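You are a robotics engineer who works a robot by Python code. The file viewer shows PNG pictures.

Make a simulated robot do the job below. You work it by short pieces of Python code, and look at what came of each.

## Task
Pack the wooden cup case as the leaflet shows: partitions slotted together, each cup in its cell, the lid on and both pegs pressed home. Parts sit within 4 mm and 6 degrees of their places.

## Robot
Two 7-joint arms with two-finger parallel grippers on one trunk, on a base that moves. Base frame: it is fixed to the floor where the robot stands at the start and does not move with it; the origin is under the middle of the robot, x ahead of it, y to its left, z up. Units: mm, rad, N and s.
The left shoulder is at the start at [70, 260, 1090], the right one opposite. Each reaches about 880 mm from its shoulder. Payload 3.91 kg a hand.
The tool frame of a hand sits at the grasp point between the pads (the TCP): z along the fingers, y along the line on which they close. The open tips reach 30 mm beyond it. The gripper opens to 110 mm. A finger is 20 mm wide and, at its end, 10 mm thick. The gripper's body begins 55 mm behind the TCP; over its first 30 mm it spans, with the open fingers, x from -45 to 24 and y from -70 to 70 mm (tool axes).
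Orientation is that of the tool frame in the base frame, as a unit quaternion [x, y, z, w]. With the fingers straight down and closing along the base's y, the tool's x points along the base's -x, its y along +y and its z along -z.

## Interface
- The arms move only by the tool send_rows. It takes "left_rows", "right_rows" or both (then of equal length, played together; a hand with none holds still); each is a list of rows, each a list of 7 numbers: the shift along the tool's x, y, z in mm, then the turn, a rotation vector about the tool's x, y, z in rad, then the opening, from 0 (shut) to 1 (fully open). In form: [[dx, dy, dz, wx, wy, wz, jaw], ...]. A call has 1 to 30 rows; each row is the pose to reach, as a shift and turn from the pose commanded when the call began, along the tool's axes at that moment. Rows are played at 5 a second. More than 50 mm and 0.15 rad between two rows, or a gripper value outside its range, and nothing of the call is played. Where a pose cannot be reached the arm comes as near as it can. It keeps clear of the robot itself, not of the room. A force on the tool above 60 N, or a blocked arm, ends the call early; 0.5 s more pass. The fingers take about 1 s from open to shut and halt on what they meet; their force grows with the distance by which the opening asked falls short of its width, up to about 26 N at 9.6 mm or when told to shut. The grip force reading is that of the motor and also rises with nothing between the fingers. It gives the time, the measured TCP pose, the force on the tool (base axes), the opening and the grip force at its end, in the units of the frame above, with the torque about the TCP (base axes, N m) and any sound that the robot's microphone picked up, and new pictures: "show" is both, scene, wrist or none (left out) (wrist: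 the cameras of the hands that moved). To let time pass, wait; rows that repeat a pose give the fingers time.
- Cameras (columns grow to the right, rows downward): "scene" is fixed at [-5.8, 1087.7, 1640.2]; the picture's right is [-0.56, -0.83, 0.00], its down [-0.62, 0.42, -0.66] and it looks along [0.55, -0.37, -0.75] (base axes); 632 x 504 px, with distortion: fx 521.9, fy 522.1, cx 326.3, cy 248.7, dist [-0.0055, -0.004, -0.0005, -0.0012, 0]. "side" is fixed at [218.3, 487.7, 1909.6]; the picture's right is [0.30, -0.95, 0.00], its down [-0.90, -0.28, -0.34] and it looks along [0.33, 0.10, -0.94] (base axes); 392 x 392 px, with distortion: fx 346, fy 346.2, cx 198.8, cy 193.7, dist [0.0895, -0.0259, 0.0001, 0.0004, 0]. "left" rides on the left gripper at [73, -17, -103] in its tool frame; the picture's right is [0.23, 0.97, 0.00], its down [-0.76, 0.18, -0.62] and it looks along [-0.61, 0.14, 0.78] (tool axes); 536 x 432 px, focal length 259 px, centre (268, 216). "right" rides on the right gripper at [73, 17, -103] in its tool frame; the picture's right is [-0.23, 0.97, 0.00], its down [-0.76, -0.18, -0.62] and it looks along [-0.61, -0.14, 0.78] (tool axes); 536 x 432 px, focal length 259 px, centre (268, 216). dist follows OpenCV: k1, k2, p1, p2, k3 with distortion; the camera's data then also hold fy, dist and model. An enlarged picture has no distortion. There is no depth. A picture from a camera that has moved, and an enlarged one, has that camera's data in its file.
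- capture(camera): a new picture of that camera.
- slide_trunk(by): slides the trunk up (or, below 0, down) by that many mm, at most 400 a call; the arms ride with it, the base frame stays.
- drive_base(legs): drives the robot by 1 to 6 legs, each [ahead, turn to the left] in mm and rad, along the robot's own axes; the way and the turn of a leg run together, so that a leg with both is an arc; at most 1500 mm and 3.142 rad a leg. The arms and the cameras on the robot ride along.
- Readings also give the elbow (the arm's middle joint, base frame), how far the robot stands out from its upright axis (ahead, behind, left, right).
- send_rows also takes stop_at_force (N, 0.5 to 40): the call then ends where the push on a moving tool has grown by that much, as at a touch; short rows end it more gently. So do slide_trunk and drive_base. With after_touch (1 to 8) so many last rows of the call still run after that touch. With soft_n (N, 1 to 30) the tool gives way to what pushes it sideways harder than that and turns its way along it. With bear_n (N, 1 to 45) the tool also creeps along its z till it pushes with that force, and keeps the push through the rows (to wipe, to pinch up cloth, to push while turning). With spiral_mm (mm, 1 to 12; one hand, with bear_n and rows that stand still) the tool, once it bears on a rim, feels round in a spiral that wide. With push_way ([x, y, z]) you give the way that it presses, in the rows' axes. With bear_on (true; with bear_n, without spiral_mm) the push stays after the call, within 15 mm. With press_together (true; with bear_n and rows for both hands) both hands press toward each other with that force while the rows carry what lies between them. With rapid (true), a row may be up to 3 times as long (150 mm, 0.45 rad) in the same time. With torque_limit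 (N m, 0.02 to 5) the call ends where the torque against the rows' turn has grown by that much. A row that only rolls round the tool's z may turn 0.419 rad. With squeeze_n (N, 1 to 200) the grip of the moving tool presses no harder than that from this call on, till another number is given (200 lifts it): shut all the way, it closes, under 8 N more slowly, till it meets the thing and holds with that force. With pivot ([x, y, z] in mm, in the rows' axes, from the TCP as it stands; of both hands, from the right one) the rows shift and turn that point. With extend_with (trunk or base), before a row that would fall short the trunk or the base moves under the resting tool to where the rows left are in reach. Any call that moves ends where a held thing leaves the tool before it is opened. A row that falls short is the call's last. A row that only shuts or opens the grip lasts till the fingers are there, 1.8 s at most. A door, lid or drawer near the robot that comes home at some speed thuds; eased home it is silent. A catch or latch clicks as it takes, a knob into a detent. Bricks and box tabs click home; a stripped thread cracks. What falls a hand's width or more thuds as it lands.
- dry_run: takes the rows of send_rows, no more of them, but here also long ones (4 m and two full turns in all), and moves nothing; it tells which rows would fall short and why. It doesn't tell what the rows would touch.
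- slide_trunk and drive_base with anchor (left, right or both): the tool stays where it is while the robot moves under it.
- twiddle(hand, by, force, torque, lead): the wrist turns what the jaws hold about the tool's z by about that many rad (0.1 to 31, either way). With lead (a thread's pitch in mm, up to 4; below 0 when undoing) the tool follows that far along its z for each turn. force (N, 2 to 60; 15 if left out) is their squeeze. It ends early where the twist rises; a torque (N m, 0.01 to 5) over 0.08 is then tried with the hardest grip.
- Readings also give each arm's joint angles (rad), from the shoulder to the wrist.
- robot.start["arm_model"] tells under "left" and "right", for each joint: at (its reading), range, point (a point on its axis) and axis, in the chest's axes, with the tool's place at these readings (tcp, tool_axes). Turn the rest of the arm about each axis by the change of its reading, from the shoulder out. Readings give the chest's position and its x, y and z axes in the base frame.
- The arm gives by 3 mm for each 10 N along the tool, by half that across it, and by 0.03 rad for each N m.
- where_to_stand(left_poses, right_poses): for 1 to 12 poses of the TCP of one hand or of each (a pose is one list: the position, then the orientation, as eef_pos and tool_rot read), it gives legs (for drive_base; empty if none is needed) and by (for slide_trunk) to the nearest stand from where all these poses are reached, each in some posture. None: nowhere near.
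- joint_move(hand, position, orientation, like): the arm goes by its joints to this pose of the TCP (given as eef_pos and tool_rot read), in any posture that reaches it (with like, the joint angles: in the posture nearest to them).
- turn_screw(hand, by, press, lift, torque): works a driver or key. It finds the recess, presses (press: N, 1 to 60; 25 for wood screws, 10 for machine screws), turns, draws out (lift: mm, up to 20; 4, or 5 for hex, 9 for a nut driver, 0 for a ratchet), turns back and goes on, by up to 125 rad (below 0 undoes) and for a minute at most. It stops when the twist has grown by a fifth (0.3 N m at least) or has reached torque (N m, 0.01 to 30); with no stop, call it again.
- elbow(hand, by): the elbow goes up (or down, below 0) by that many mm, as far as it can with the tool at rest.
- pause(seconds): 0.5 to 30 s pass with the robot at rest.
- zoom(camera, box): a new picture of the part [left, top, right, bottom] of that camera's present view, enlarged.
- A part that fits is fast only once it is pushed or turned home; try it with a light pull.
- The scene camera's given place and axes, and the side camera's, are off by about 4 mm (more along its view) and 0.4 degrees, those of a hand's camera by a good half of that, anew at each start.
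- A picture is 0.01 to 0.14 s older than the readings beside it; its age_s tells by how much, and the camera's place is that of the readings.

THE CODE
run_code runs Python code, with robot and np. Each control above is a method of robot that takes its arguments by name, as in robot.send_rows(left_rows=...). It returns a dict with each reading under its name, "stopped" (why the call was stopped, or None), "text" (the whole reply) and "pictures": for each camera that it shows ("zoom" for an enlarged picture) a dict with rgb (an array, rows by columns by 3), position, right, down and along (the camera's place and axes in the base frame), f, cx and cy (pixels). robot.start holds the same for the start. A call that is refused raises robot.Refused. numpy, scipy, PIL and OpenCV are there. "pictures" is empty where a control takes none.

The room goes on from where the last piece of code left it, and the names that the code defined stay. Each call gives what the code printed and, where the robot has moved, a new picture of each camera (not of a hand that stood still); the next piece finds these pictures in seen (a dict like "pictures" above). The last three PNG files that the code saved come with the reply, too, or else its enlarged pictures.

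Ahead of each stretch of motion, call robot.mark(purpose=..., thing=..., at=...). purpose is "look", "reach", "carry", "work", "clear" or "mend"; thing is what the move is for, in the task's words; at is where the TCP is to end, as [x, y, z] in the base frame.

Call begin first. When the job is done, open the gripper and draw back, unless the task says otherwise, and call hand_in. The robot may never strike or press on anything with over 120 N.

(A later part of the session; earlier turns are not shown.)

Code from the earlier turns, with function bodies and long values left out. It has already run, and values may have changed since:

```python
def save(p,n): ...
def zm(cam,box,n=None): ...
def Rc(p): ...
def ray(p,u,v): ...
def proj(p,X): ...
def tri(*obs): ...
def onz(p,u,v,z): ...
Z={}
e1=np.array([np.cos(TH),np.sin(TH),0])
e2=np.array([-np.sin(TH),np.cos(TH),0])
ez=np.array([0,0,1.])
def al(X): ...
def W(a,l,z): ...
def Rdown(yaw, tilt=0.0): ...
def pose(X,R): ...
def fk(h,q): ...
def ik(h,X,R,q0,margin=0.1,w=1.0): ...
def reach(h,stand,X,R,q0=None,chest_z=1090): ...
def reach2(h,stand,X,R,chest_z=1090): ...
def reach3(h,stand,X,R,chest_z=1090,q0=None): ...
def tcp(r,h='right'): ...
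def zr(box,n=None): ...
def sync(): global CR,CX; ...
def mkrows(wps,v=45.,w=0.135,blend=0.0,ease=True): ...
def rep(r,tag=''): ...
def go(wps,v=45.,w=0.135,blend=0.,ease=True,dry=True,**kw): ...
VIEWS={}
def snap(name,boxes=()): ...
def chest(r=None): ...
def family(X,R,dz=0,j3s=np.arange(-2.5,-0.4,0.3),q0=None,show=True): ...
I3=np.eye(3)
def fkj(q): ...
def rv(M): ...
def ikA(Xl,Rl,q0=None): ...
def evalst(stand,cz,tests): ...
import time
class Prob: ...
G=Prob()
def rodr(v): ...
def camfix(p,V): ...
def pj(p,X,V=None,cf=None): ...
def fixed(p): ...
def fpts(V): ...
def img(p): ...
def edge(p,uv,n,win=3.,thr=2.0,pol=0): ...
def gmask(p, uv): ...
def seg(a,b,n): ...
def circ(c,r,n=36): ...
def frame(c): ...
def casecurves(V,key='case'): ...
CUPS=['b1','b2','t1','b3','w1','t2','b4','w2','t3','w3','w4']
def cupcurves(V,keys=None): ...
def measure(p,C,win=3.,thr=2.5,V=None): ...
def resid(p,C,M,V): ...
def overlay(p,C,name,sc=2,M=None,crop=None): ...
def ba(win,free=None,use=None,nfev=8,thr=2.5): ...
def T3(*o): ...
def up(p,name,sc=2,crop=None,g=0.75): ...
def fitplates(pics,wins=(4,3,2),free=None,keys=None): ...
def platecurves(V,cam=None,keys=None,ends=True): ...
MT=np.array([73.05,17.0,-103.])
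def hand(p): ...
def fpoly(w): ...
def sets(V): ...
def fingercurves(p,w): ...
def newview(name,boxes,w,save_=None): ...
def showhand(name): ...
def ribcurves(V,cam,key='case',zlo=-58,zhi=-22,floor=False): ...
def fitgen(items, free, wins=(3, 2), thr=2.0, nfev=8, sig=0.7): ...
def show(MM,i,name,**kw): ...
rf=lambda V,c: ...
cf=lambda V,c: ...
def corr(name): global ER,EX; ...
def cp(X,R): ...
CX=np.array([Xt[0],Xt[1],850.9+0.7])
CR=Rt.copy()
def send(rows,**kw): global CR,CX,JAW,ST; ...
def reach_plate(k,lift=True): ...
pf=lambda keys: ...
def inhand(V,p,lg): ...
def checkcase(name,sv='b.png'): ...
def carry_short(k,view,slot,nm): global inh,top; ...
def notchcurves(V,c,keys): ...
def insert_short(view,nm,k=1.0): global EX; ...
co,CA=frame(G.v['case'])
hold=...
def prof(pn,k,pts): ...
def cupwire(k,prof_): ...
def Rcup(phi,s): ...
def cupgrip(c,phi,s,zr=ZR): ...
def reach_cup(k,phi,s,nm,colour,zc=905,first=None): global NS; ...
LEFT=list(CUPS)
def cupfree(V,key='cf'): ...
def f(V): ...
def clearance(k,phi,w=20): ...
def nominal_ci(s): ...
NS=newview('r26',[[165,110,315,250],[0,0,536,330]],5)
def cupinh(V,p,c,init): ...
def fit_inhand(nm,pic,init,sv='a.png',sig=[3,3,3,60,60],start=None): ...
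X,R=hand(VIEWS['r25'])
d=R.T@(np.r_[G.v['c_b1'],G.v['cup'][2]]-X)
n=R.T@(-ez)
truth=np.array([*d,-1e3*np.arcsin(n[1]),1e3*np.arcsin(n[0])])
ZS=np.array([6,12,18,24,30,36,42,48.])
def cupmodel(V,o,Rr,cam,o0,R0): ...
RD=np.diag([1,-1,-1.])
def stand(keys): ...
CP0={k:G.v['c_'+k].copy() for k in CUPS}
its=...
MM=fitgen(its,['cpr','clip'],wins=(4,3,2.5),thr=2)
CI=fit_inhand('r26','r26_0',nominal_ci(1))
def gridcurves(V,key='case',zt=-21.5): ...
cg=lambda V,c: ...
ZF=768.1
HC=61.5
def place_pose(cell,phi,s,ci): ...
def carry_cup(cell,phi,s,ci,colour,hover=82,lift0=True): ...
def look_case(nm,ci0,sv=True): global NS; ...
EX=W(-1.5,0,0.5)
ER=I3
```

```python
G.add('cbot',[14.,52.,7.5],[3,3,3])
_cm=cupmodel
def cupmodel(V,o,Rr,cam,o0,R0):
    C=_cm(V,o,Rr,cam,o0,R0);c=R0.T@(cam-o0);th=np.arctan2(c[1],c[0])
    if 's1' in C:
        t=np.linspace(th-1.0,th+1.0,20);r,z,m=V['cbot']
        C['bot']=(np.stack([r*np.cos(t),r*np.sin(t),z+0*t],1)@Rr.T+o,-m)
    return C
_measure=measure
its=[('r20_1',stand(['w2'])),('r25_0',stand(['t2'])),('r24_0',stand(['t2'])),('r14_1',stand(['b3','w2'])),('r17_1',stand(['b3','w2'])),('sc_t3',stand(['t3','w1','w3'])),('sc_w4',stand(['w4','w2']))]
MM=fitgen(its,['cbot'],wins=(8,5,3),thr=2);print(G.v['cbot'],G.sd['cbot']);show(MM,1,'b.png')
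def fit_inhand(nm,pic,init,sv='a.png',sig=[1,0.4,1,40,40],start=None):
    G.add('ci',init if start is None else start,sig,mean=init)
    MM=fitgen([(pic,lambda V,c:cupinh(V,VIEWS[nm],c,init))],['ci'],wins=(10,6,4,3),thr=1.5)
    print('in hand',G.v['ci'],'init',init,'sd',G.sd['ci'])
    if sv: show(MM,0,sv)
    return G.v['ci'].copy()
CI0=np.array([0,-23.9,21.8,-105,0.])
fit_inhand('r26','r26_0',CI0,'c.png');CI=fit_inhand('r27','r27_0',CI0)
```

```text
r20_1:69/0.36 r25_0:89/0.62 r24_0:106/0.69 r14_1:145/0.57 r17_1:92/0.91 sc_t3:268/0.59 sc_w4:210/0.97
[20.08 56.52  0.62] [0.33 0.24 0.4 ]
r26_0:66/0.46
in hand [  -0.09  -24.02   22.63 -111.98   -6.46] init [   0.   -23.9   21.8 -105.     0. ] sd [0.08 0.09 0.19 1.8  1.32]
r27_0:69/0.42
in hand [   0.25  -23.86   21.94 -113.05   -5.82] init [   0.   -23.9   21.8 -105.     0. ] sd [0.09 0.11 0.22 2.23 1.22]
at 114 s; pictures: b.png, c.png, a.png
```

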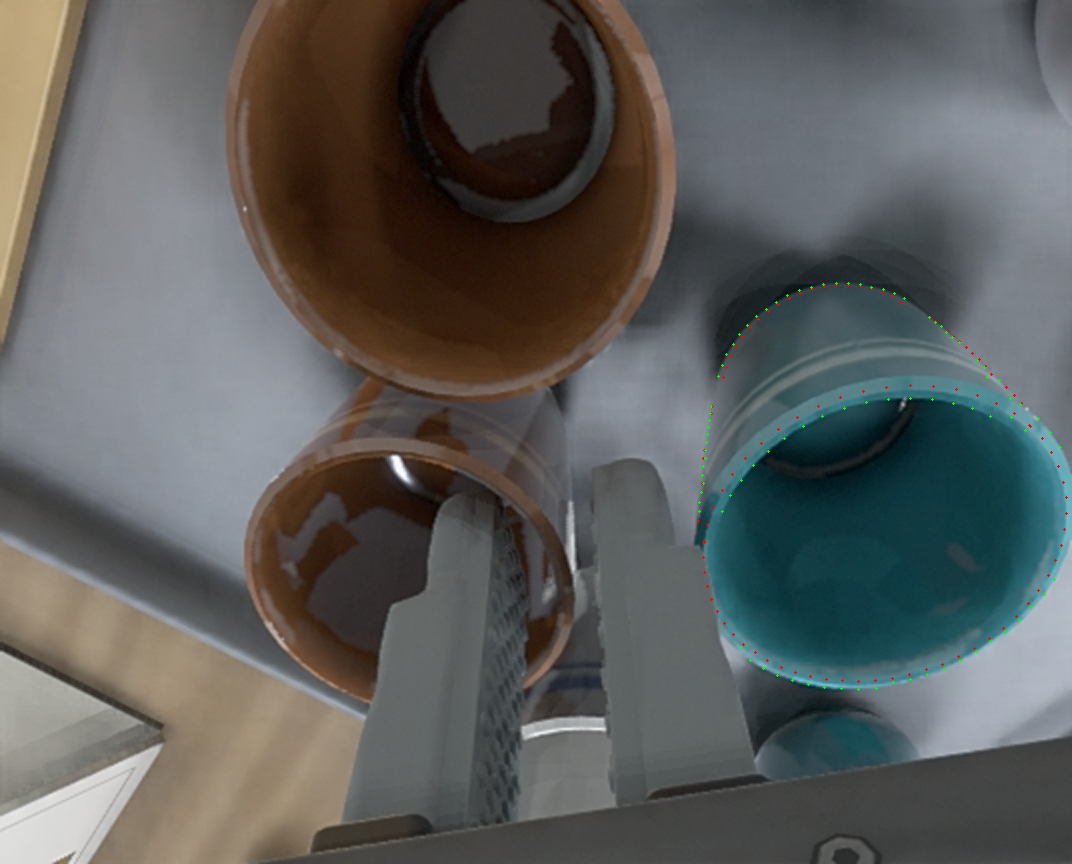

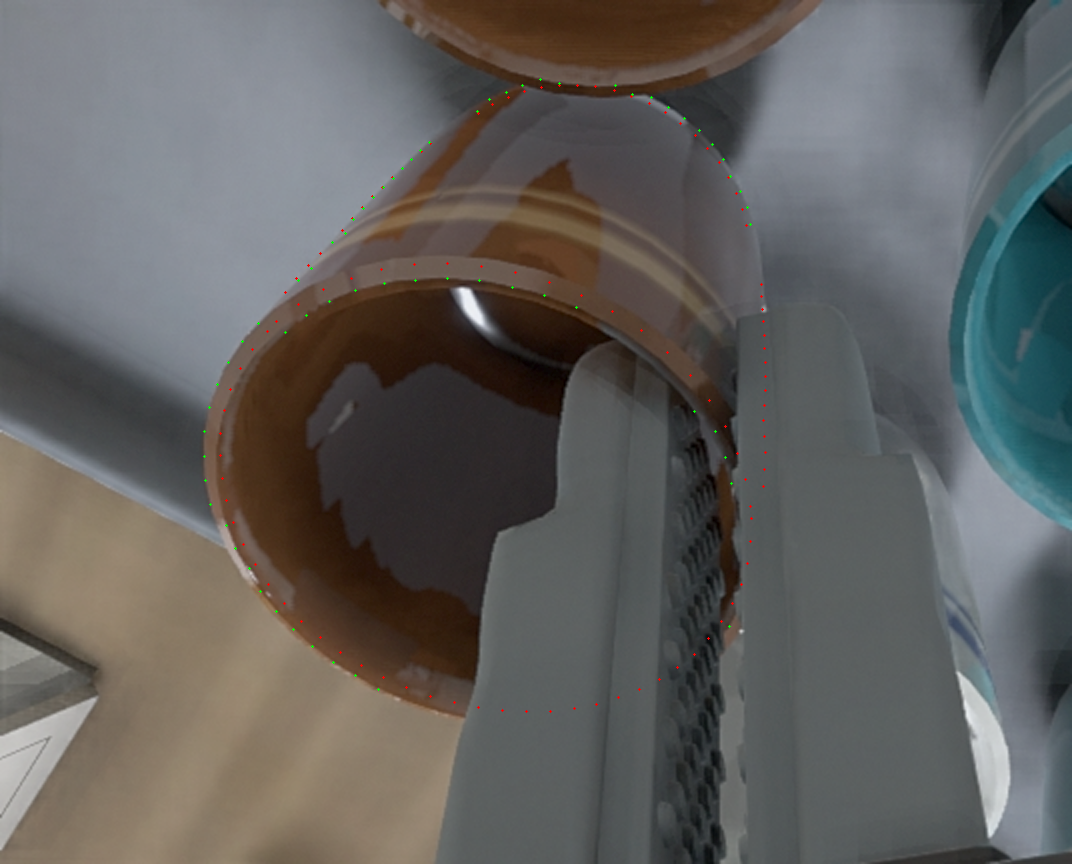

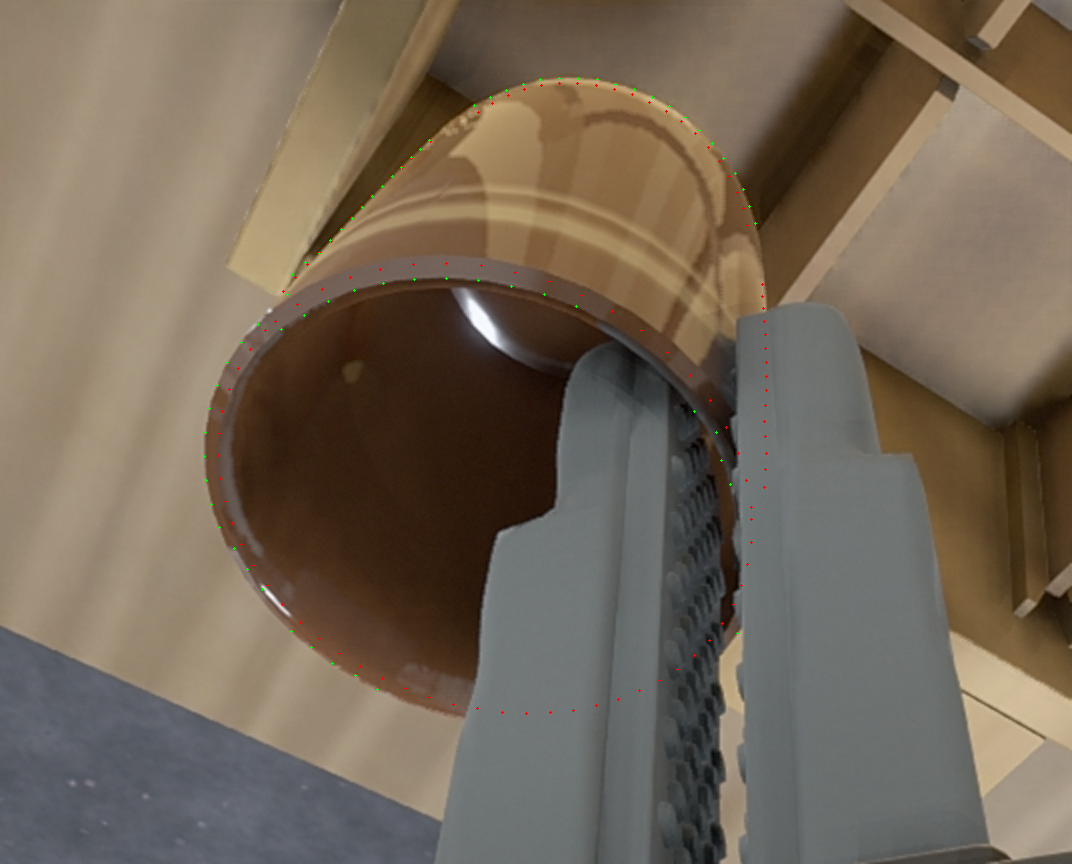

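```python
def look_case(nm,ci0,sv=True):
    global NS
    NS=newview(nm,[[165,105,315,245] if ci0[1]<0 else [225,90,375,235],[0,0,300,300],[236,0,536,260]],5)
    MM=fitgen([(n,cg) for n in NS[1:]],['v_'+nm],wins=(4,3,2));X,R=showhand(nm);sd=G.sd['v_'+nm][:3]
    if sv: show(MM,1,'b.png',sc=1)
    ci=fit_inhand(nm,NS[0],ci0,'a.png' if sv else None)
    lip=X+R@ci[:3];ax=R@rodr(np.array([ci[3],ci[4],0])*1e-3)[:,2];foot=lip+HC*ax
    print('lip in case',CA@(lip-co),'foot',CA@(foot-co),'foot height %.1f'%(foot[2]-ZF),'sd',sd)
    return ci
def lower_cup(cell,phi,s,ci,view,nm):
    corr(view);Xp,Rp,c=place_pose(cell,phi,s,ci);Xc,Rcm=cp(Xp,Rp)
    r=go([(Xc+ez*65,Rcm,None,10),(Xc+ez*6,Rcm,None,8),(Xc-ez*2.5,Rcm,None,3)],stop_at_force=4)
    ns=newview(nm,[[165,105,315,245] if ci[1]<0 else [225,90,375,235],[0,0,300,300],[236,0,536,260]],5)
    MM=fitgen([(n,cg) for n in ns[1:]],['v_'+nm],wins=(4,3,2));X,R=showhand(nm);show(MM,1,'b.png',sc=1)
    lip=X+R@ci[:3];ax=R@rodr(np.array([ci[3],ci[4],0])*1e-3)[:,2];foot=lip+HC*ax
    print('lip off',(CA@(lip-co))[:2]-cell,'foot off',(CA@(foot-co))[:2]-cell,'foot height %.1f'%(foot[2]-ZF))
    overlay(Z[ns[0]],cupinh({**G.v,'ci':ci},VIEWS[nm],camfix(Z[ns[0]],G.v)[0],ci),'a.png',sc=1)
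    return (CA@(foot-co))[:2]-cell
lower_cup((66,99),-135,1,CI,'r27','r28')
```

```text
t 118.1 STOP stopped in row 14 (right hand): the force on the tool changed by as mu alz [714.25 767.34 847.8 ] err [-1.06  0.64  0.17] mrad [0.6  3.17 3.1 ] F [ 0.16 -0.15  1.1 ] Tq [-0.01, 0.05, 0.02] w 4.6 26.2 q [ 1.46 -0.27 -2.03  0.9  -1.09  0.1   0.81]
cam in tool [  74.11   16.7  -102.6 ] in cmd [  73.26   16.58 -102.62]
r28_1:32/0.21 r28_2:63/0.15
r28 hand [716.47 766.87 848.05] fit-read [ 2.22 -0.47  0.25] fit-cmd [1.16 0.16 0.42] rot fit-read [ 2.84 -0.62 -2.4 ] fit-cmd [3.45 2.54 0.71]
lip off [1.65 1.54] foot off [1.49 1.54] foot height -0.7
at 118 s; pictures: scene, right, side, b.png, a.png
```

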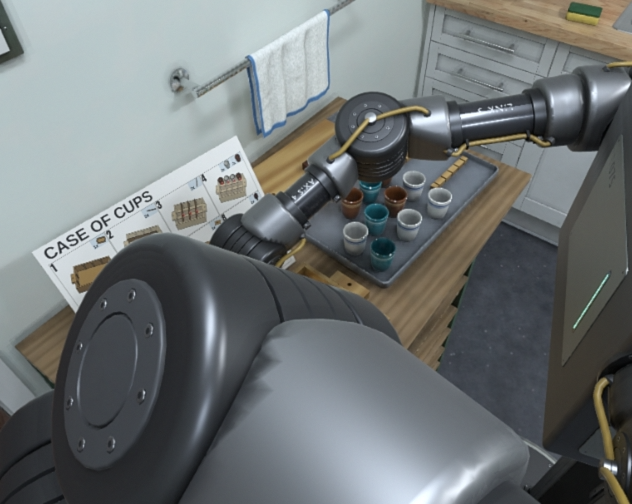

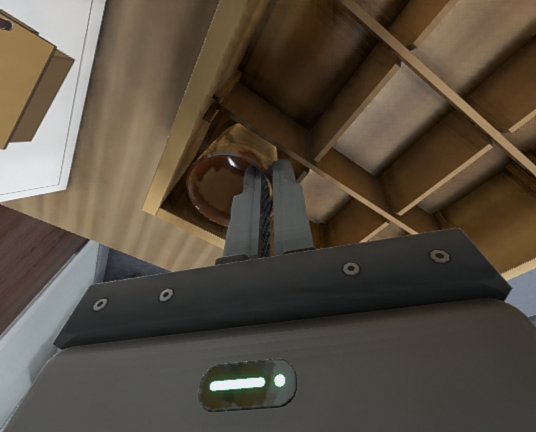

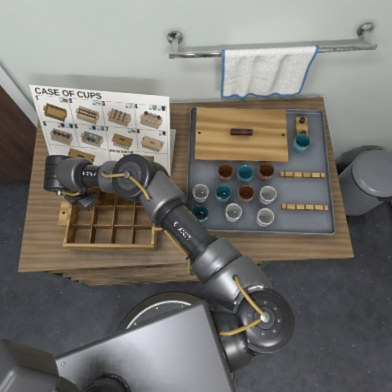

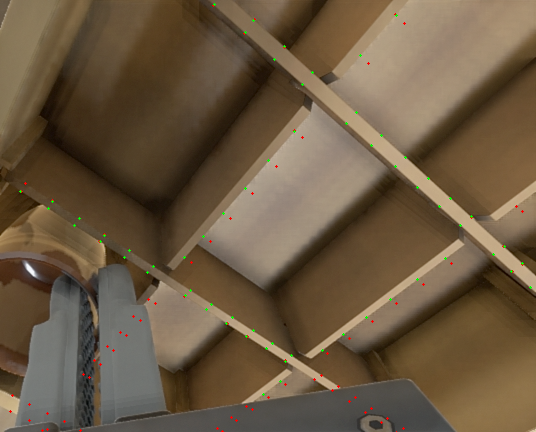

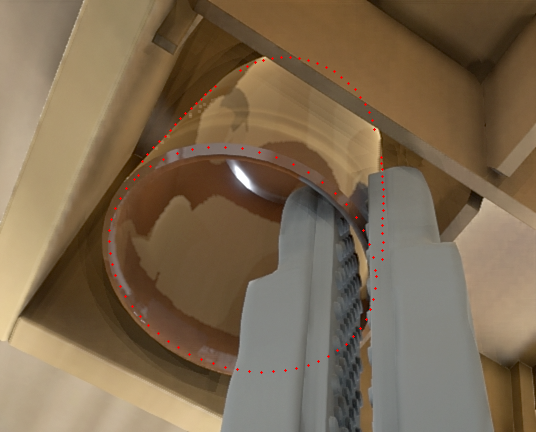

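```python
import io,contextlib
def fit_view(nm,items,d=2.0,wins=(4,3,2)):
    p=VIEWS[nm];R=Rc(p);best=None;key='v_'+nm
    # start between the camera's given place and the TCP reading
    Xr,Rr=p['T'];b=0.5*(Xr+Rr@MT-np.array(p['position']))
    G.add(key,np.zeros(6),[.8,.8,.8,1.8,1.8,1.8],mean=np.r_[R@b,0,0,0])
    for off in [(0,0),(d,0),(-d,0),(0,d),(0,-d)]:
        G.v[key]=np.r_[R@(b+off[0]*e1+off[1]*e2),0,0,0]
        with contextlib.redirect_stdout(io.StringIO()): MM=fitgen(items,[key],wins=wins,nfev=6)
        r=np.concatenate([resid(Z[n],fn(G.v,c),M,G.v) for n,fn,c,M in MM]);sc=np.exp(-0.5*(r/0.9)**2).sum()
        if best is None or sc>best[0]:best=(sc,G.v[key].copy(),MM,dict(G.sd))
    G.v[key]=best[1];G.sd=best[3];print('score %.0f'%best[0],end=' ');return best[2]
t0=time.time()
MM=fit_view('r28',[(n,cg) for n in('r28_1','r28_2')]);X,R=showhand('r28');show(MM,1,'b.png',sc=1);print(time.time()-t0)
def cupoff(nm,ci,cell):
    X,R=hand(VIEWS[nm]);lip=X+R@ci[:3];ax=R@rodr(np.array([ci[3],ci[4],0])*1e-3)[:,2];foot=lip+HC*ax
    print('lip off',(CA@(lip-co))[:2]-cell,'foot off',(CA@(foot-co))[:2]-cell,'foot height %.1f'%(foot[2]-ZF));return (CA@(foot-co))[:2]-cell
cupoff('r28',CI,(66,99))
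```

```text
score 109 r28 hand [713.58 766.83 848.11] fit-read [-0.67 -0.51  0.31] fit-cmd [-1.73  0.13  0.48] rot fit-read [ 2.94  0.44 -2.6 ] fit-cmd [3.55 3.61 0.5 ]
3.5999045372009277
lip off [-1.26  1.51] foot off [-1.48  1.51] foot height -0.7
at 118 s; pictures: b.png
```

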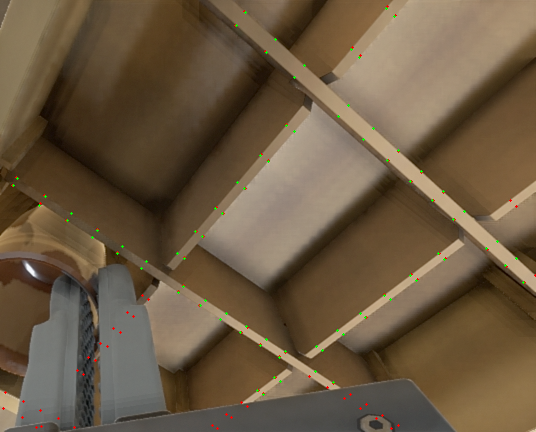

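```python
def release(off,colour,thr=1.0):
    robot.mark(purpose='clear',thing=colour+' cup',at=[float(CX[0]),float(CX[1]),895.])
    if np.linalg.norm(off)>thr:
        d=CR.T@(-0.9*(off[0]*CA[0]+off[1]*CA[1])+0.6*ez);d=[float(x) for x in d]
        send([[*d,0,0,0,0.],[*d,0,0,0,0.],[*d,0,0,0,14/110.]])
    else: send(hold(1,14))
def hover_cup(k,phi,s,nm,colour,zc=905,w=15):
    global NS
    Xg,Rg=cupgrip(G.v['c_'+k],phi,s);print('clearance',clearance(k,phi,w))
    robot.mark(purpose='reach',thing=colour+' cup',at=Xg.tolist())
    X0=CX.copy();X1=X0-CR[:,2]*22
    go([(X1,CR,None,12),(np.r_[X1[:2],zc+5],CR,w,25),(np.r_[(Xg-Rg[:,2]*45)[:2],zc],Rg,w,42),(Xg-Rg[:,2]*30,Rg,w,14)],blend=0.8)
    NS=newview(nm,[[130,30,400,270],[0,0,536,330]],w)
    MM=fit_view(nm,[(NS[0],lambda V,c:cupcurves(V,[k])),(NS[1],lambda V,c:cupcurves(V,LEFT))],d=1.5)
    X,R=showhand(nm);show(MM,0,'a.png',sc=1)
def cups_in_case(nm,cells,sv='c.png'):
    Z[nm]=dict(zm('side',[52,160,172,270]));Z[nm].update(cam='side',view='side')
    G.add('case2',G.v['case'].copy(),[5,5,0.01,30])
    fitgen([(nm,lambda V,c:casecurves(V,'case2'))],['case2'],wins=(3,2));print('case now',G.v['case2'])
    o,A=frame(G.v['case2']);allc={}
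    for cell in cells:
        G.add('cc',np.array(cell,float),5)
        def f(V,c):
            cc=circ(o+V['cc'][0]*A[0]+V['cc'][1]*A[1]+ez*(ZF+HC-o[2]),V['cup'][0],40);return {'o':(cc,1.37),'i':(cc,-1.37)}
        best=None
        for d in[(0,0),(2,0),(-2,0),(0,2),(0,-2)]:
            G.v['cc']=np.array(cell,float)+d
            with contextlib.redirect_stdout(io.StringIO()): MM=fitgen([(nm,f)],['cc'],wins=(3,2),thr=1.5)
            r=resid(Z[nm],f(G.v,0),MM[0][3],G.v);sc=np.exp(-0.5*(r/0.5)**2).sum()
            if best is None or sc>best[0]:best=(sc,G.v['cc'].copy())
        G.v['cc']=best[1];print(cell,'off',best[1]-cell,'score %.0f'%best[0]);allc[str(cell)]=f(G.v,0)['o']
    if sv: overlay(Z[nm],allc,sv)
release(np.array([-1.48,1.51]),'brown')
TT=np.radians(6.3);CI0=np.array([0,-23.9,22.2,-111,0.])
hover_cup('w1',-135,1,'r29','white')
DONE=[(66,99)];cups_in_case('si_5',DONE)
```

```text
t 119.4  alz [715.85 764.99 849.  ] err [-0.8  -0.36  0.77] mrad [-2.4  -1.89  0.85] F [-0.53 -0.37  0.7 ] Tq [0.05, 0.02, -0.03] w 13.5 0.0 q [ 1.46 -0.27 -2.04  0.9  -1.09  0.09  0.81]
clearance (16.1, 't3')
t 123.3  alz [729.84 378.81 873.1 ] err [-1.38 -1.12 -1.56] mrad [ 3.51 -0.84 -0.21] F [ 0.55  0.46 -0.4 ] Tq [0.02, 0.01, 0.01] w 14.4 0.0 q [ 1.56  0.83 -2.01  2.01 -1.07 -0.27  0.69]
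cam in tool [  71.33   15.26 -102.31] in cmd [  71.32   17.53 -100.77]
score 149 r29 hand [728.76 379.69 873.44] fit-read [-1.09  0.88  0.34] fit-cmd [-2.47 -0.24 -1.22] rot fit-read [ 0.36 -0.84 -0.51] fit-cmd [ 3.87 -1.68 -0.71]
si_5:284/0.20
case now [667.62 684.6  836.89   0.79]
(66, 99) off [ 1.2  -1.41] score 56
at 123 s; pictures: scene, right, side, a.png, c.png
```

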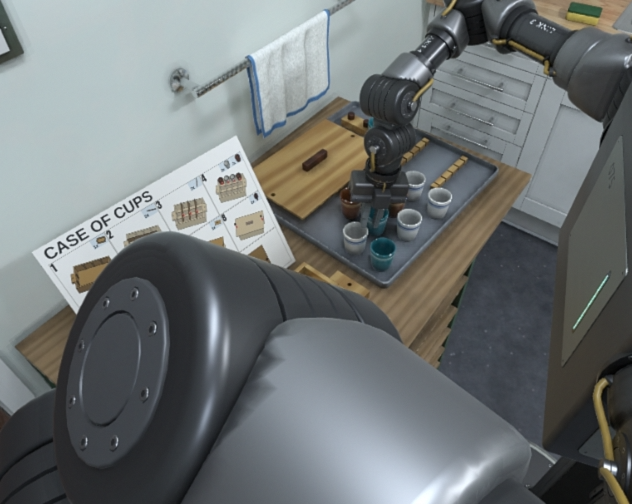

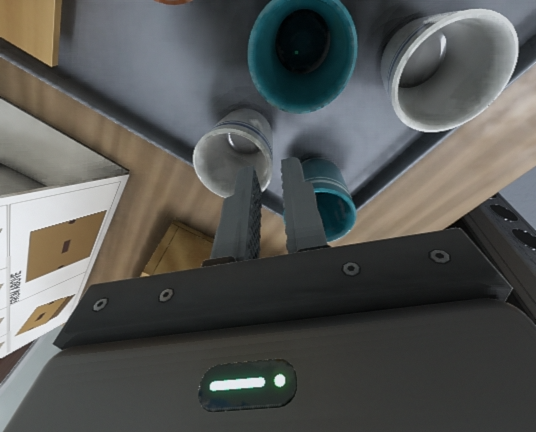

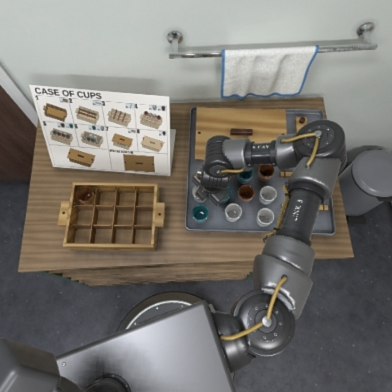

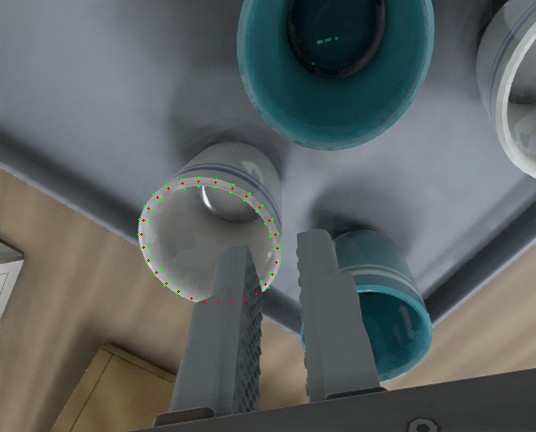

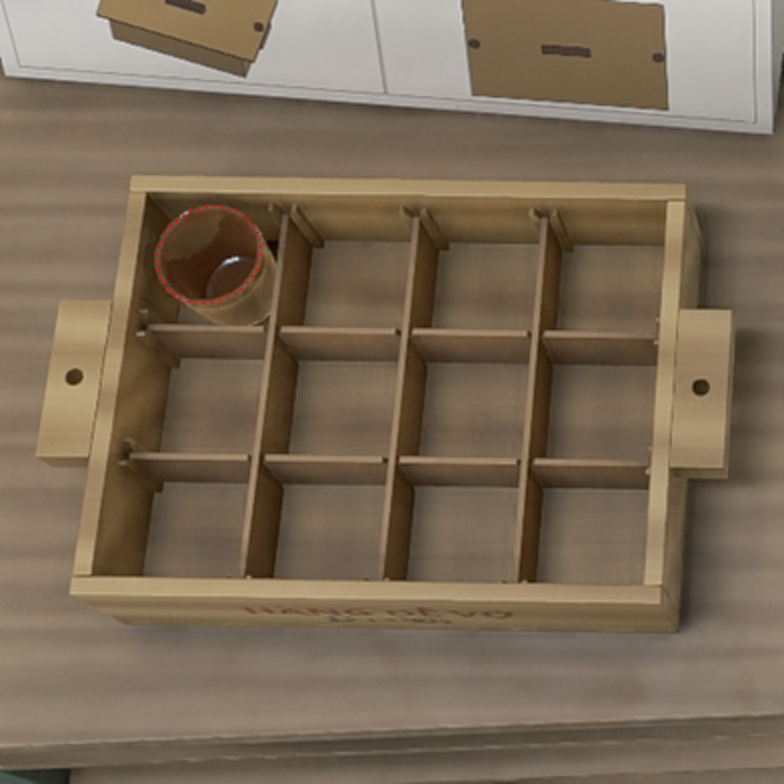

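```python
ECASE=(W(-1.2,-0.3,0.3),I3)
def pick_cup(k,phi,s,view,w=15):
    corr(view);Xg,Rg=cupgrip(G.v['c_'+k],phi,s);Xc,Rcm=cp(Xg,Rg)
    r=go([(Xc-Rg[:,2]*22,Rcm,w,6),(Xc,Rcm,w,8)],stop_at_force=5)
    assert not r['stopped'],'touched'
    r=send(hold(1,0));assert 3<r['right_gripper_width']<7
    LEFT.remove(k)
def ci0(s): return CI0*np.array([1,s,1,s,1])
def pick_carry(k,phi,s,view,cell,phi2,colour,nm,w=15):
    global EX,ER,CI
    pick_cup(k,phi,s,view,w)
    EX,ER=ECASE
    carry_cup(cell,phi2,s,ci0(s),colour)
    CI=look_case(nm,ci0(s))
def look_case(nm,c0,sv=True):
    global NS
    NS=newview(nm,[[165,105,315,245] if c0[1]<0 else [225,90,375,235],[0,0,300,300],[236,0,536,260]],5)
    MM=fit_view(nm,[(n,cg) for n in NS[1:]]);X,R=showhand(nm)
    show(MM,1,'b.png',sc=1)
    ci=fit_inhand(nm,NS[0],c0,None);overlay(Z[NS[0]],cupinh(G.v,VIEWS[nm],camfix(Z[NS[0]],G.v)[0],c0),'a.png',sc=1)
    cupoff(nm,ci,(0,0));return ci
def lower_cup(cell,phi,s,ci,view,nm,bias=(0.3,-0.5)):
    corr(view);Xp,Rp,c=place_pose(cell,phi,s,ci);Xc,Rcm=cp(Xp+bias[0]*e1+bias[1]*e2,Rp)
    r=go([(Xc+ez*65,Rcm,None,10),(Xc+ez*6,Rcm,None,8),(Xc-ez*2.5,Rcm,None,3)],stop_at_force=4)
    ns=newview(nm,[[165,105,315,245] if ci[1]<0 else [225,90,375,235],[0,0,300,300],[236,0,536,260]],5)
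    MM=fit_view(nm,[(n,cg) for n in ns[1:]]);X,R=showhand(nm);show(MM,1,'b.png',sc=1)
    off=cupoff(nm,ci,cell);h_=(X+R@ci[:3])[2]-HC-ZF
    assert abs(h_)<1.8 and np.linalg.norm(off)<3.2,'check'
    return off
def release(off,colour,thr=2.0):
    robot.mark(purpose='clear',thing=colour+' cup',at=[float(CX[0]),float(CX[1]),895.])
    if np.linalg.norm(off)>thr:
        d=CR.T@(-0.55*(off[0]*CA[0]+off[1]*CA[1])+0.5*ez);d=[float(x) for x in d]
        send([[*d,0,0,0,0.],[*d,0,0,0,0.],[*d,0,0,0,15/110.]])
    else: send(hold(1,15))
pick_carry('w1',-135,1,'r29',(66,33),-135,'white','r30')
```

```text
t 125.3  alz [735.09 382.79 845.2 ] err [-0.94  0.29 -0.91] mrad [-7.05 -3.36  0.44] F [-0.33 -0.42 -0.8 ] Tq [0.0, 0.0, 0.02] w 14.4 0.0 q [ 1.51  0.79 -2.04  1.93 -1.01 -0.29  0.65]
t 125.8  alz [735.28 382.73 845.  ] err [-0.75  0.24 -1.11] mrad [-6.03 -1.64  0.55] F [ 0.4  0.3 -0.4] Tq [0.02, -0.03, 0.01] w 5.0 26.0 q [ 1.51  0.79 -2.04  1.93 -1.01 -0.29  0.64]
t 129.3  alz [713.6  700.37 930.6 ] err [-2.63  1.01 -0.16] mrad [-1.04 -2.61  1.49] F [ 0.52 -0.36 -0.7 ] Tq [0.0, 0.02, 0.01] w 4.9 26.3 q [ 1.64 -0.01 -1.91  1.4  -1.19  0.03  0.99]
cam in tool [  72.94   15.59 -102.5 ] in cmd [  70.15   16.73 -102.62]
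score 239 r30 hand [713.69 700.96 930.6 ] fit-read [ 0.09  0.59 -0.  ] fit-cmd [-2.55  1.6  -0.16] rot fit-read [-0.84 -1.1  -0.79] fit-cmd [-1.88 -3.71  0.7 ]
r30_0:71/0.33
in hand [   1.12  -23.86   22.39 -105.2   -29.01] init [   0.   -23.9   22.2 -111.     0. ] sd [0.07 0.09 0.18 1.89 1.24]
lip off [65.49 34.08] foot off [64.71 35.48] foot height 81.5
at 129 s; pictures: scene, right, side, b.png, a.png
```

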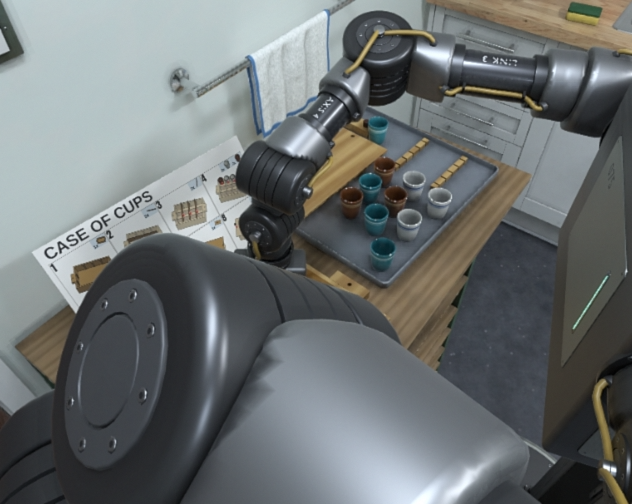

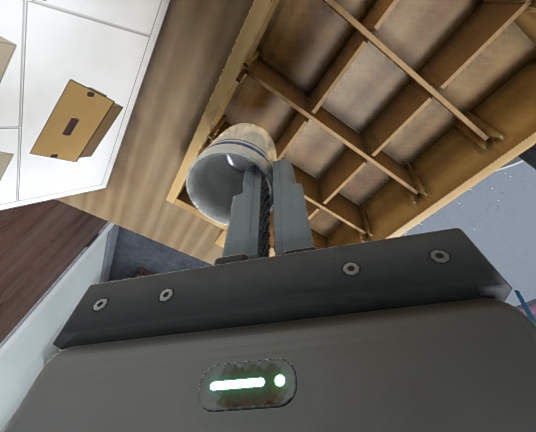

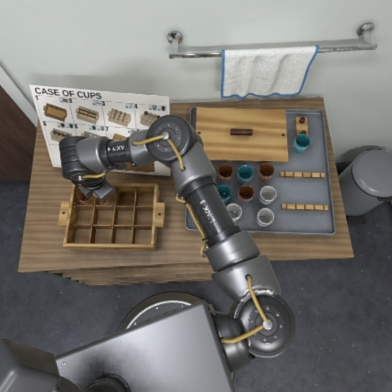

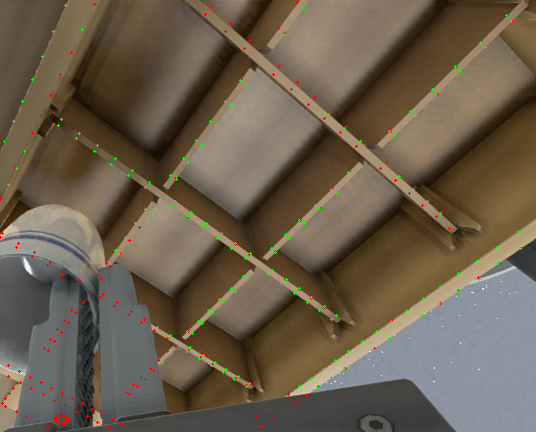

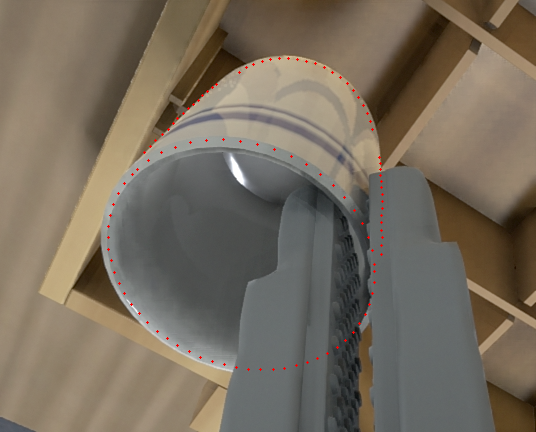

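```python
def lower_cup(cell,phi,s,ci,view,nm):
    global EX
    corr(view);e=al(EX);EX=W(0.5*e[0]-0.55,0.5*e[1]+0.55,e[2])
    Xp,Rp,c=place_pose(cell,phi,s,ci);Xc,Rcm=cp(Xp,Rp)
    r=go([(Xc+ez*65,Rcm,None,10),(Xc+ez*6,Rcm,None,8),(Xc-ez*2.5,Rcm,None,3)],stop_at_force=4)
    ns=newview(nm,[[165,105,315,245] if ci[1]<0 else [225,90,375,235],[0,0,300,300],[236,0,536,260]],5)
    MM=fit_view(nm,[(n,cg) for n in ns[1:]]);X,R=showhand(nm);show(MM,1,'b.png',sc=1)
    off=cupoff(nm,ci,cell);h_=(X+R@ci[:3])[2]-HC-ZF
    assert abs(h_)<1.8 and np.linalg.norm(off)<3.2,'check'
    return off
off=lower_cup((66,33),-135,1,CI,'r30','r31');release(off,'white');DONE.append((66,33))
hover_cup('w3',-135,1,'r32','white');cups_in_case('si_6',DONE)
```

```text
t 133.7 STOP stopped in row 14 (right hand): the force on the tool changed by as mu alz [714.93 697.47 849.2 ] err [-0.8  -1.54 -0.14] mrad [ 4.49 -3.08  4.58] F [-0.24 -0.45 -0.1 ] Tq [-0.01, -0.05, 0.02] w 4.9 26.0 q [ 1.49 -0.06 -1.99  1.27 -1.1  -0.05  0.91]
cam in tool [  71.8    16.06 -103.07] in cmd [  72.54   17.97 -102.89]
score 121 r31 hand [714.93 697.73 850.78] fit-read [0.   0.26 1.58] fit-cmd [-0.8  -1.29  1.43] rot fit-read [-0.39 -2.89 -0.31] fit-cmd [ 4.1  -5.97  4.28]
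lip off [ 1.01 -2.46] foot off [ 1.15 -2.09] foot height 1.6
t 134.5  alz [714.27 698.4  850.4 ] err [-0.83 -1.76  0.56] mrad [ 1.13 -0.96  2.55] F [ 0.73 -1.05  0.1 ] Tq [-0.04, -0.01, 0.0] w 14.8 0.2 q [ 1.5  -0.06 -1.99  1.26 -1.11 -0.05  0.92]
clearance (41.2, 'w4')
t 138.5  alz [663.8  271.34 873.9 ] err [-0.25  0.31 -0.76] mrad [-2.98 -3.95 -0.58] F [-0.77 -0.5   0.  ] Tq [0.01, -0.01, -0.01] w 14.8 0.0 q [ 1.55  1.17 -2.06  2.27 -1.08 -0.39  0.57]
cam in tool [  71.67   16.48 -104.31] in cmd [  70.75   16.59 -103.89]
score 195 r32 hand [662.78 270.85 874.9 ] fit-read [-1.03 -0.49  1.  ] fit-cmd [-1.28 -0.18  0.24] rot fit-read [-1.1  -0.38  1.99] fit-cmd [-4.08 -4.33  1.42]
si_6:284/0.20
case now [667.62 684.6  836.89   0.75]
(66, 99) off [ 1.19 -1.4 ] score 58
(66, 33) off [ 0.   -0.97] score 53
at 138 s; pictures: scene, right, side, b.png, a.png, c.png
```

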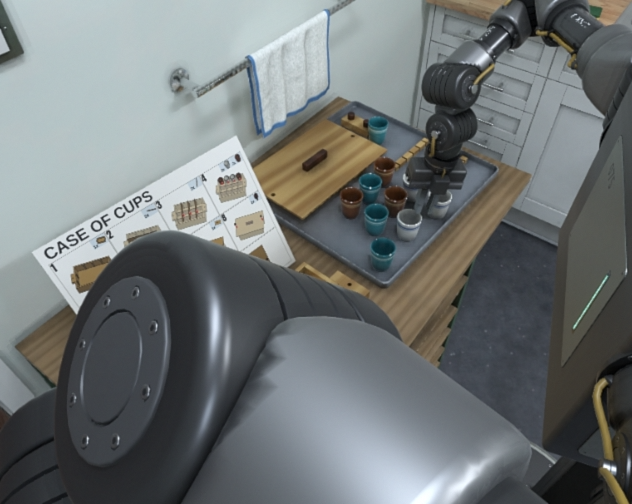

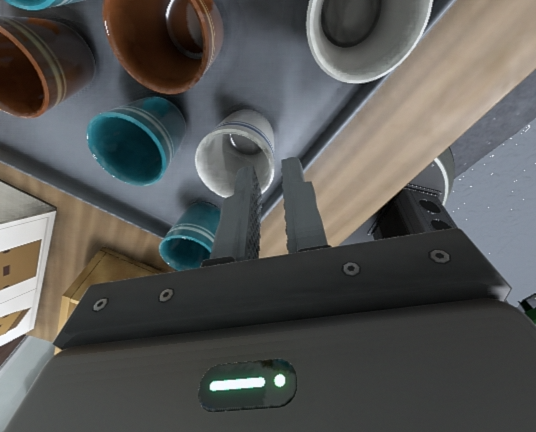

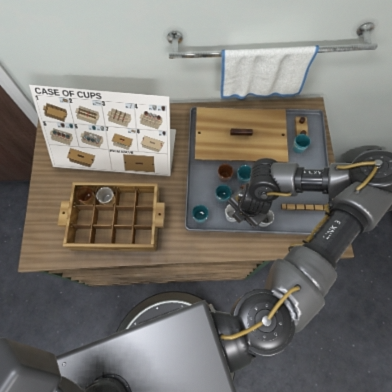

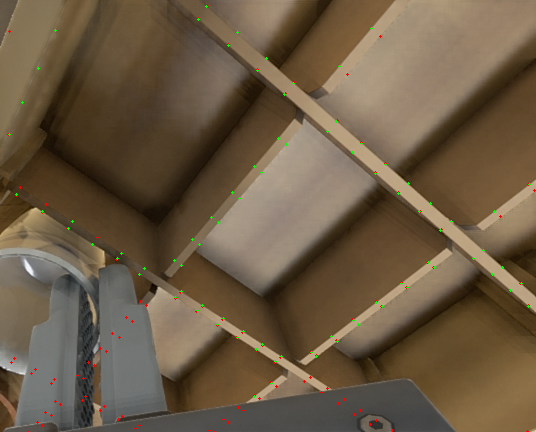

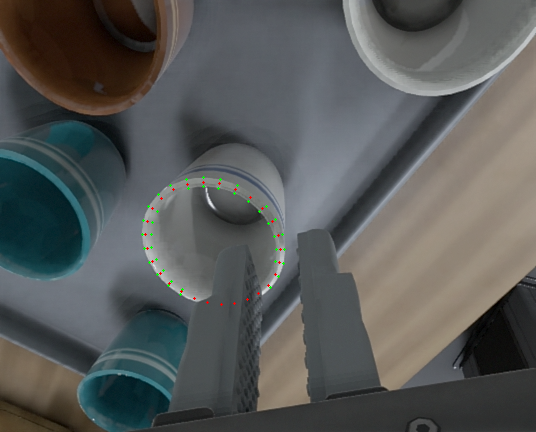

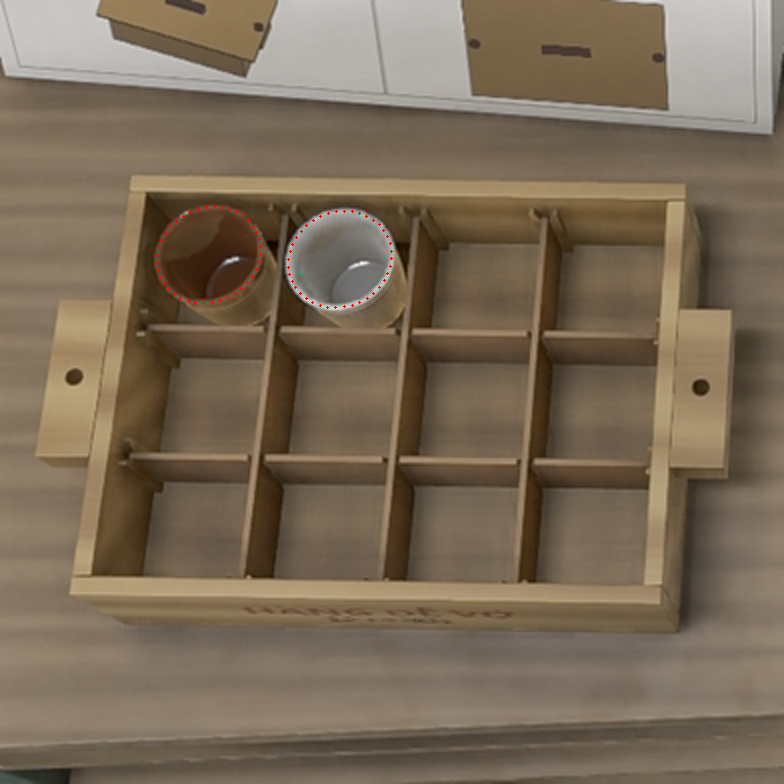

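```python
pick_carry('w3',-135,1,'r32',(66,-33),-135,'white','r33')
```

```text
t 140.2  alz [667.44 275.17 843.6 ] err [-0.23  1.64 -1.05] mrad [-1.31 -2.53  3.22] F [ 0.55 -0.27  0.1 ] Tq [-0.02, -0.03, -0.01] w 14.8 0.0 q [ 1.47  1.14 -2.06  2.19 -0.99 -0.42  0.49]
t 140.8  alz [667.56 275.24 843.5 ] err [-0.1   1.71 -1.15] mrad [-1.31 -2.53  3.22] F [-0.04  0.22 -0.3 ] Tq [0.02, -0.04, 0.03] w 4.9 26.0 q [ 1.46  1.14 -2.06  2.19 -0.99 -0.42  0.49]
t 144.4  alz [716.83 632.77 930.2 ] err [ 0.56 -0.6  -0.56] mrad [1.   0.82 1.7 ] F [-0.41  0.02  0.1 ] Tq [-0.03, -0.01, 0.0] w 4.8 26.2 q [ 1.65  0.17 -1.9   1.64 -1.19 -0.04  1.03]
cam in tool [  71.7    16.93 -103.91] in cmd [  72.69   16.91 -103.24]
score 293 r33 hand [716.25 632.26 930.6 ] fit-read [-0.59 -0.51  0.4 ] fit-cmd [-0.02 -1.1  -0.16] rot fit-read [ 2.71 -0.25 -2.52] fit-cmd [ 3.71  0.58 -0.81]
r33_0:71/0.27
in hand [   0.79  -23.73   21.79 -111.2    -4.77] init [   0.   -23.9   22.2 -111.     0. ] sd [0.07 0.08 0.16 1.82 1.19]
lip off [ 67.58 -34.45] foot off [ 67.33 -34.02] foot height 82.0
at 144 s; pictures: scene, right, side, b.png, a.png
```

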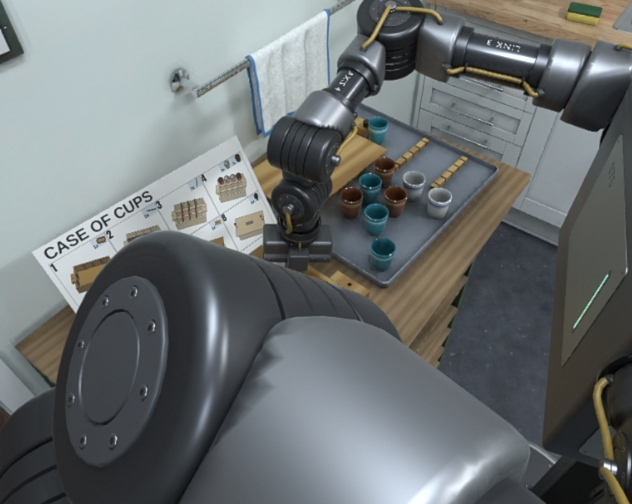

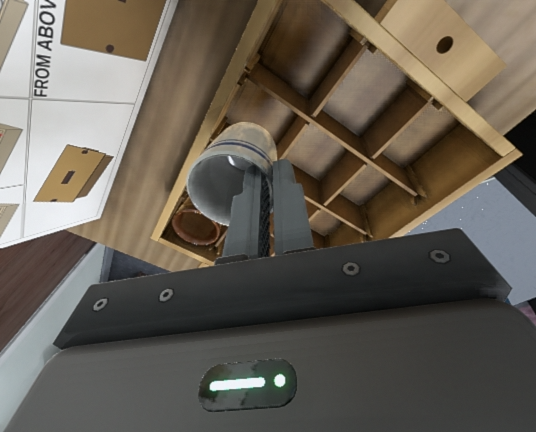

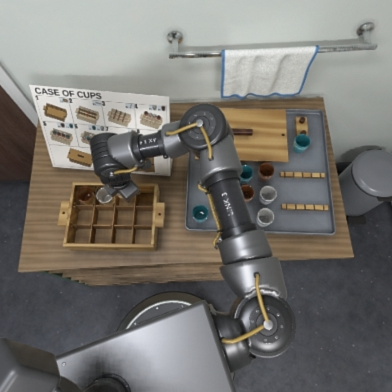

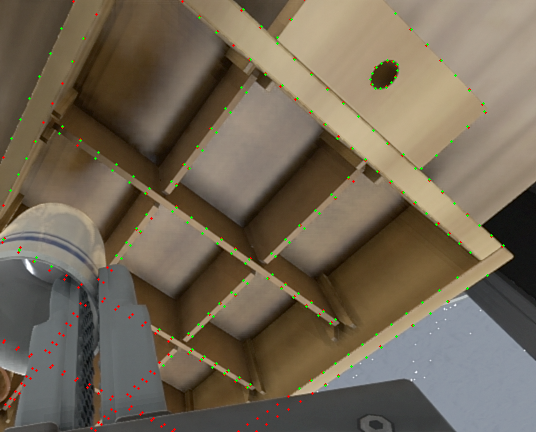

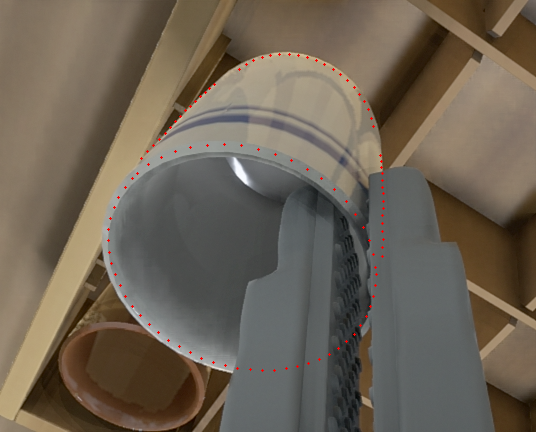

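```python
def lower_cup(cell,phi,s,ci,view,nm):
    global EX
    corr(view);e=al(EX);EX=W(0.35*e[0]-0.7,0.3*e[1]+0.1,e[2])
    Xp,Rp,c=place_pose(cell,phi,s,ci);Xc,Rcm=cp(Xp,Rp)
    r=go([(Xc+ez*65,Rcm,None,10),(Xc+ez*6,Rcm,None,8),(Xc-ez*2.5,Rcm,None,3)],stop_at_force=4)
    ns=newview(nm,[[165,105,315,245] if ci[1]<0 else [225,90,375,235],[0,0,300,300],[236,0,536,260]],5)
    MM=fit_view(nm,[(n,cg) for n in ns[1:]]);X,R=showhand(nm);show(MM,1,'b.png',sc=1)
    off=cupoff(nm,ci,cell);h_=(X+R@ci[:3])[2]-HC-ZF
    assert abs(h_)<2.0 and np.linalg.norm(off)<3.2,'check'
    return off
off=lower_cup((66,-33),-135,1,CI,'r33','r34');release(off,'white');DONE.append((66,-33))
hover_cup('b2',-140,1,'r35','brown');cups_in_case('si_7',DONE[-2:])
```

```text
t 148.8 STOP stopped in row 14 (right hand): the force on the tool changed by as mu alz [714.53 632.72 848.7 ] err [-0.78 -1.33 -0.15] mrad [ 2.2  -0.85 -1.23] F [0.09 0.29 0.7 ] Tq [0.0, 0.02, 0.02] w 4.8 25.9 q [ 1.49  0.13 -1.97  1.51 -1.1  -0.15  0.94]
cam in tool [  72.21   14.85 -103.29] in cmd [  72.66   16.67 -103.21]
score 131 r34 hand [715.12 632.91 848.85] fit-read [0.59 0.19 0.15] fit-cmd [-0.19 -1.14 -0.  ] rot fit-read [1.76 0.   0.95] fit-cmd [ 3.96 -0.84 -0.29]
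lip off [ 0.54 -0.91] foot off [ 0.63 -0.9 ] foot height 0.3
t 149.3  alz [714.33 632.78 849.  ] err [-0.97 -1.28  0.15] mrad [ 1.5   1.89 -1.16] F [-0.32 -0.01  2.1 ] Tq [0.0, 0.02, -0.01] w 14.6 0.2 q [ 1.49  0.13 -1.97  1.51 -1.1  -0.15  0.94]
clearance (12.5, 't1')
t 153.0  alz [803.25 298.14 874.6 ] err [-2.63  0.6  -0.07] mrad [ 2.09 -1.86  1.41] F [ 0.18  0.26 -0.3 ] Tq [0.03, 0.02, 0.04] w 14.6 0.0 q [ 1.62  0.96 -2.07  1.76 -1.01 -0.11  0.42]
cam in tool [  73.36   16.02 -103.19] in cmd [  71.27   17.83 -103.21]
score 166 r35 hand [803.77 297.98 876.52] fit-read [ 0.51 -0.16  1.92] fit-cmd [-2.12  0.45  1.85] rot fit-read [ 0.69  0.69 -0.33] fit-cmd [ 2.79 -1.17  1.08]
si_7:284/0.20
case now [667.62 684.6  836.89   0.77]
(66, 33) off [ 0.04 -1.14] score 53
(66, -33) off [ 0.46 -0.59] score 58
at 153 s; pictures: scene, right, side, b.png, a.png, c.png
```

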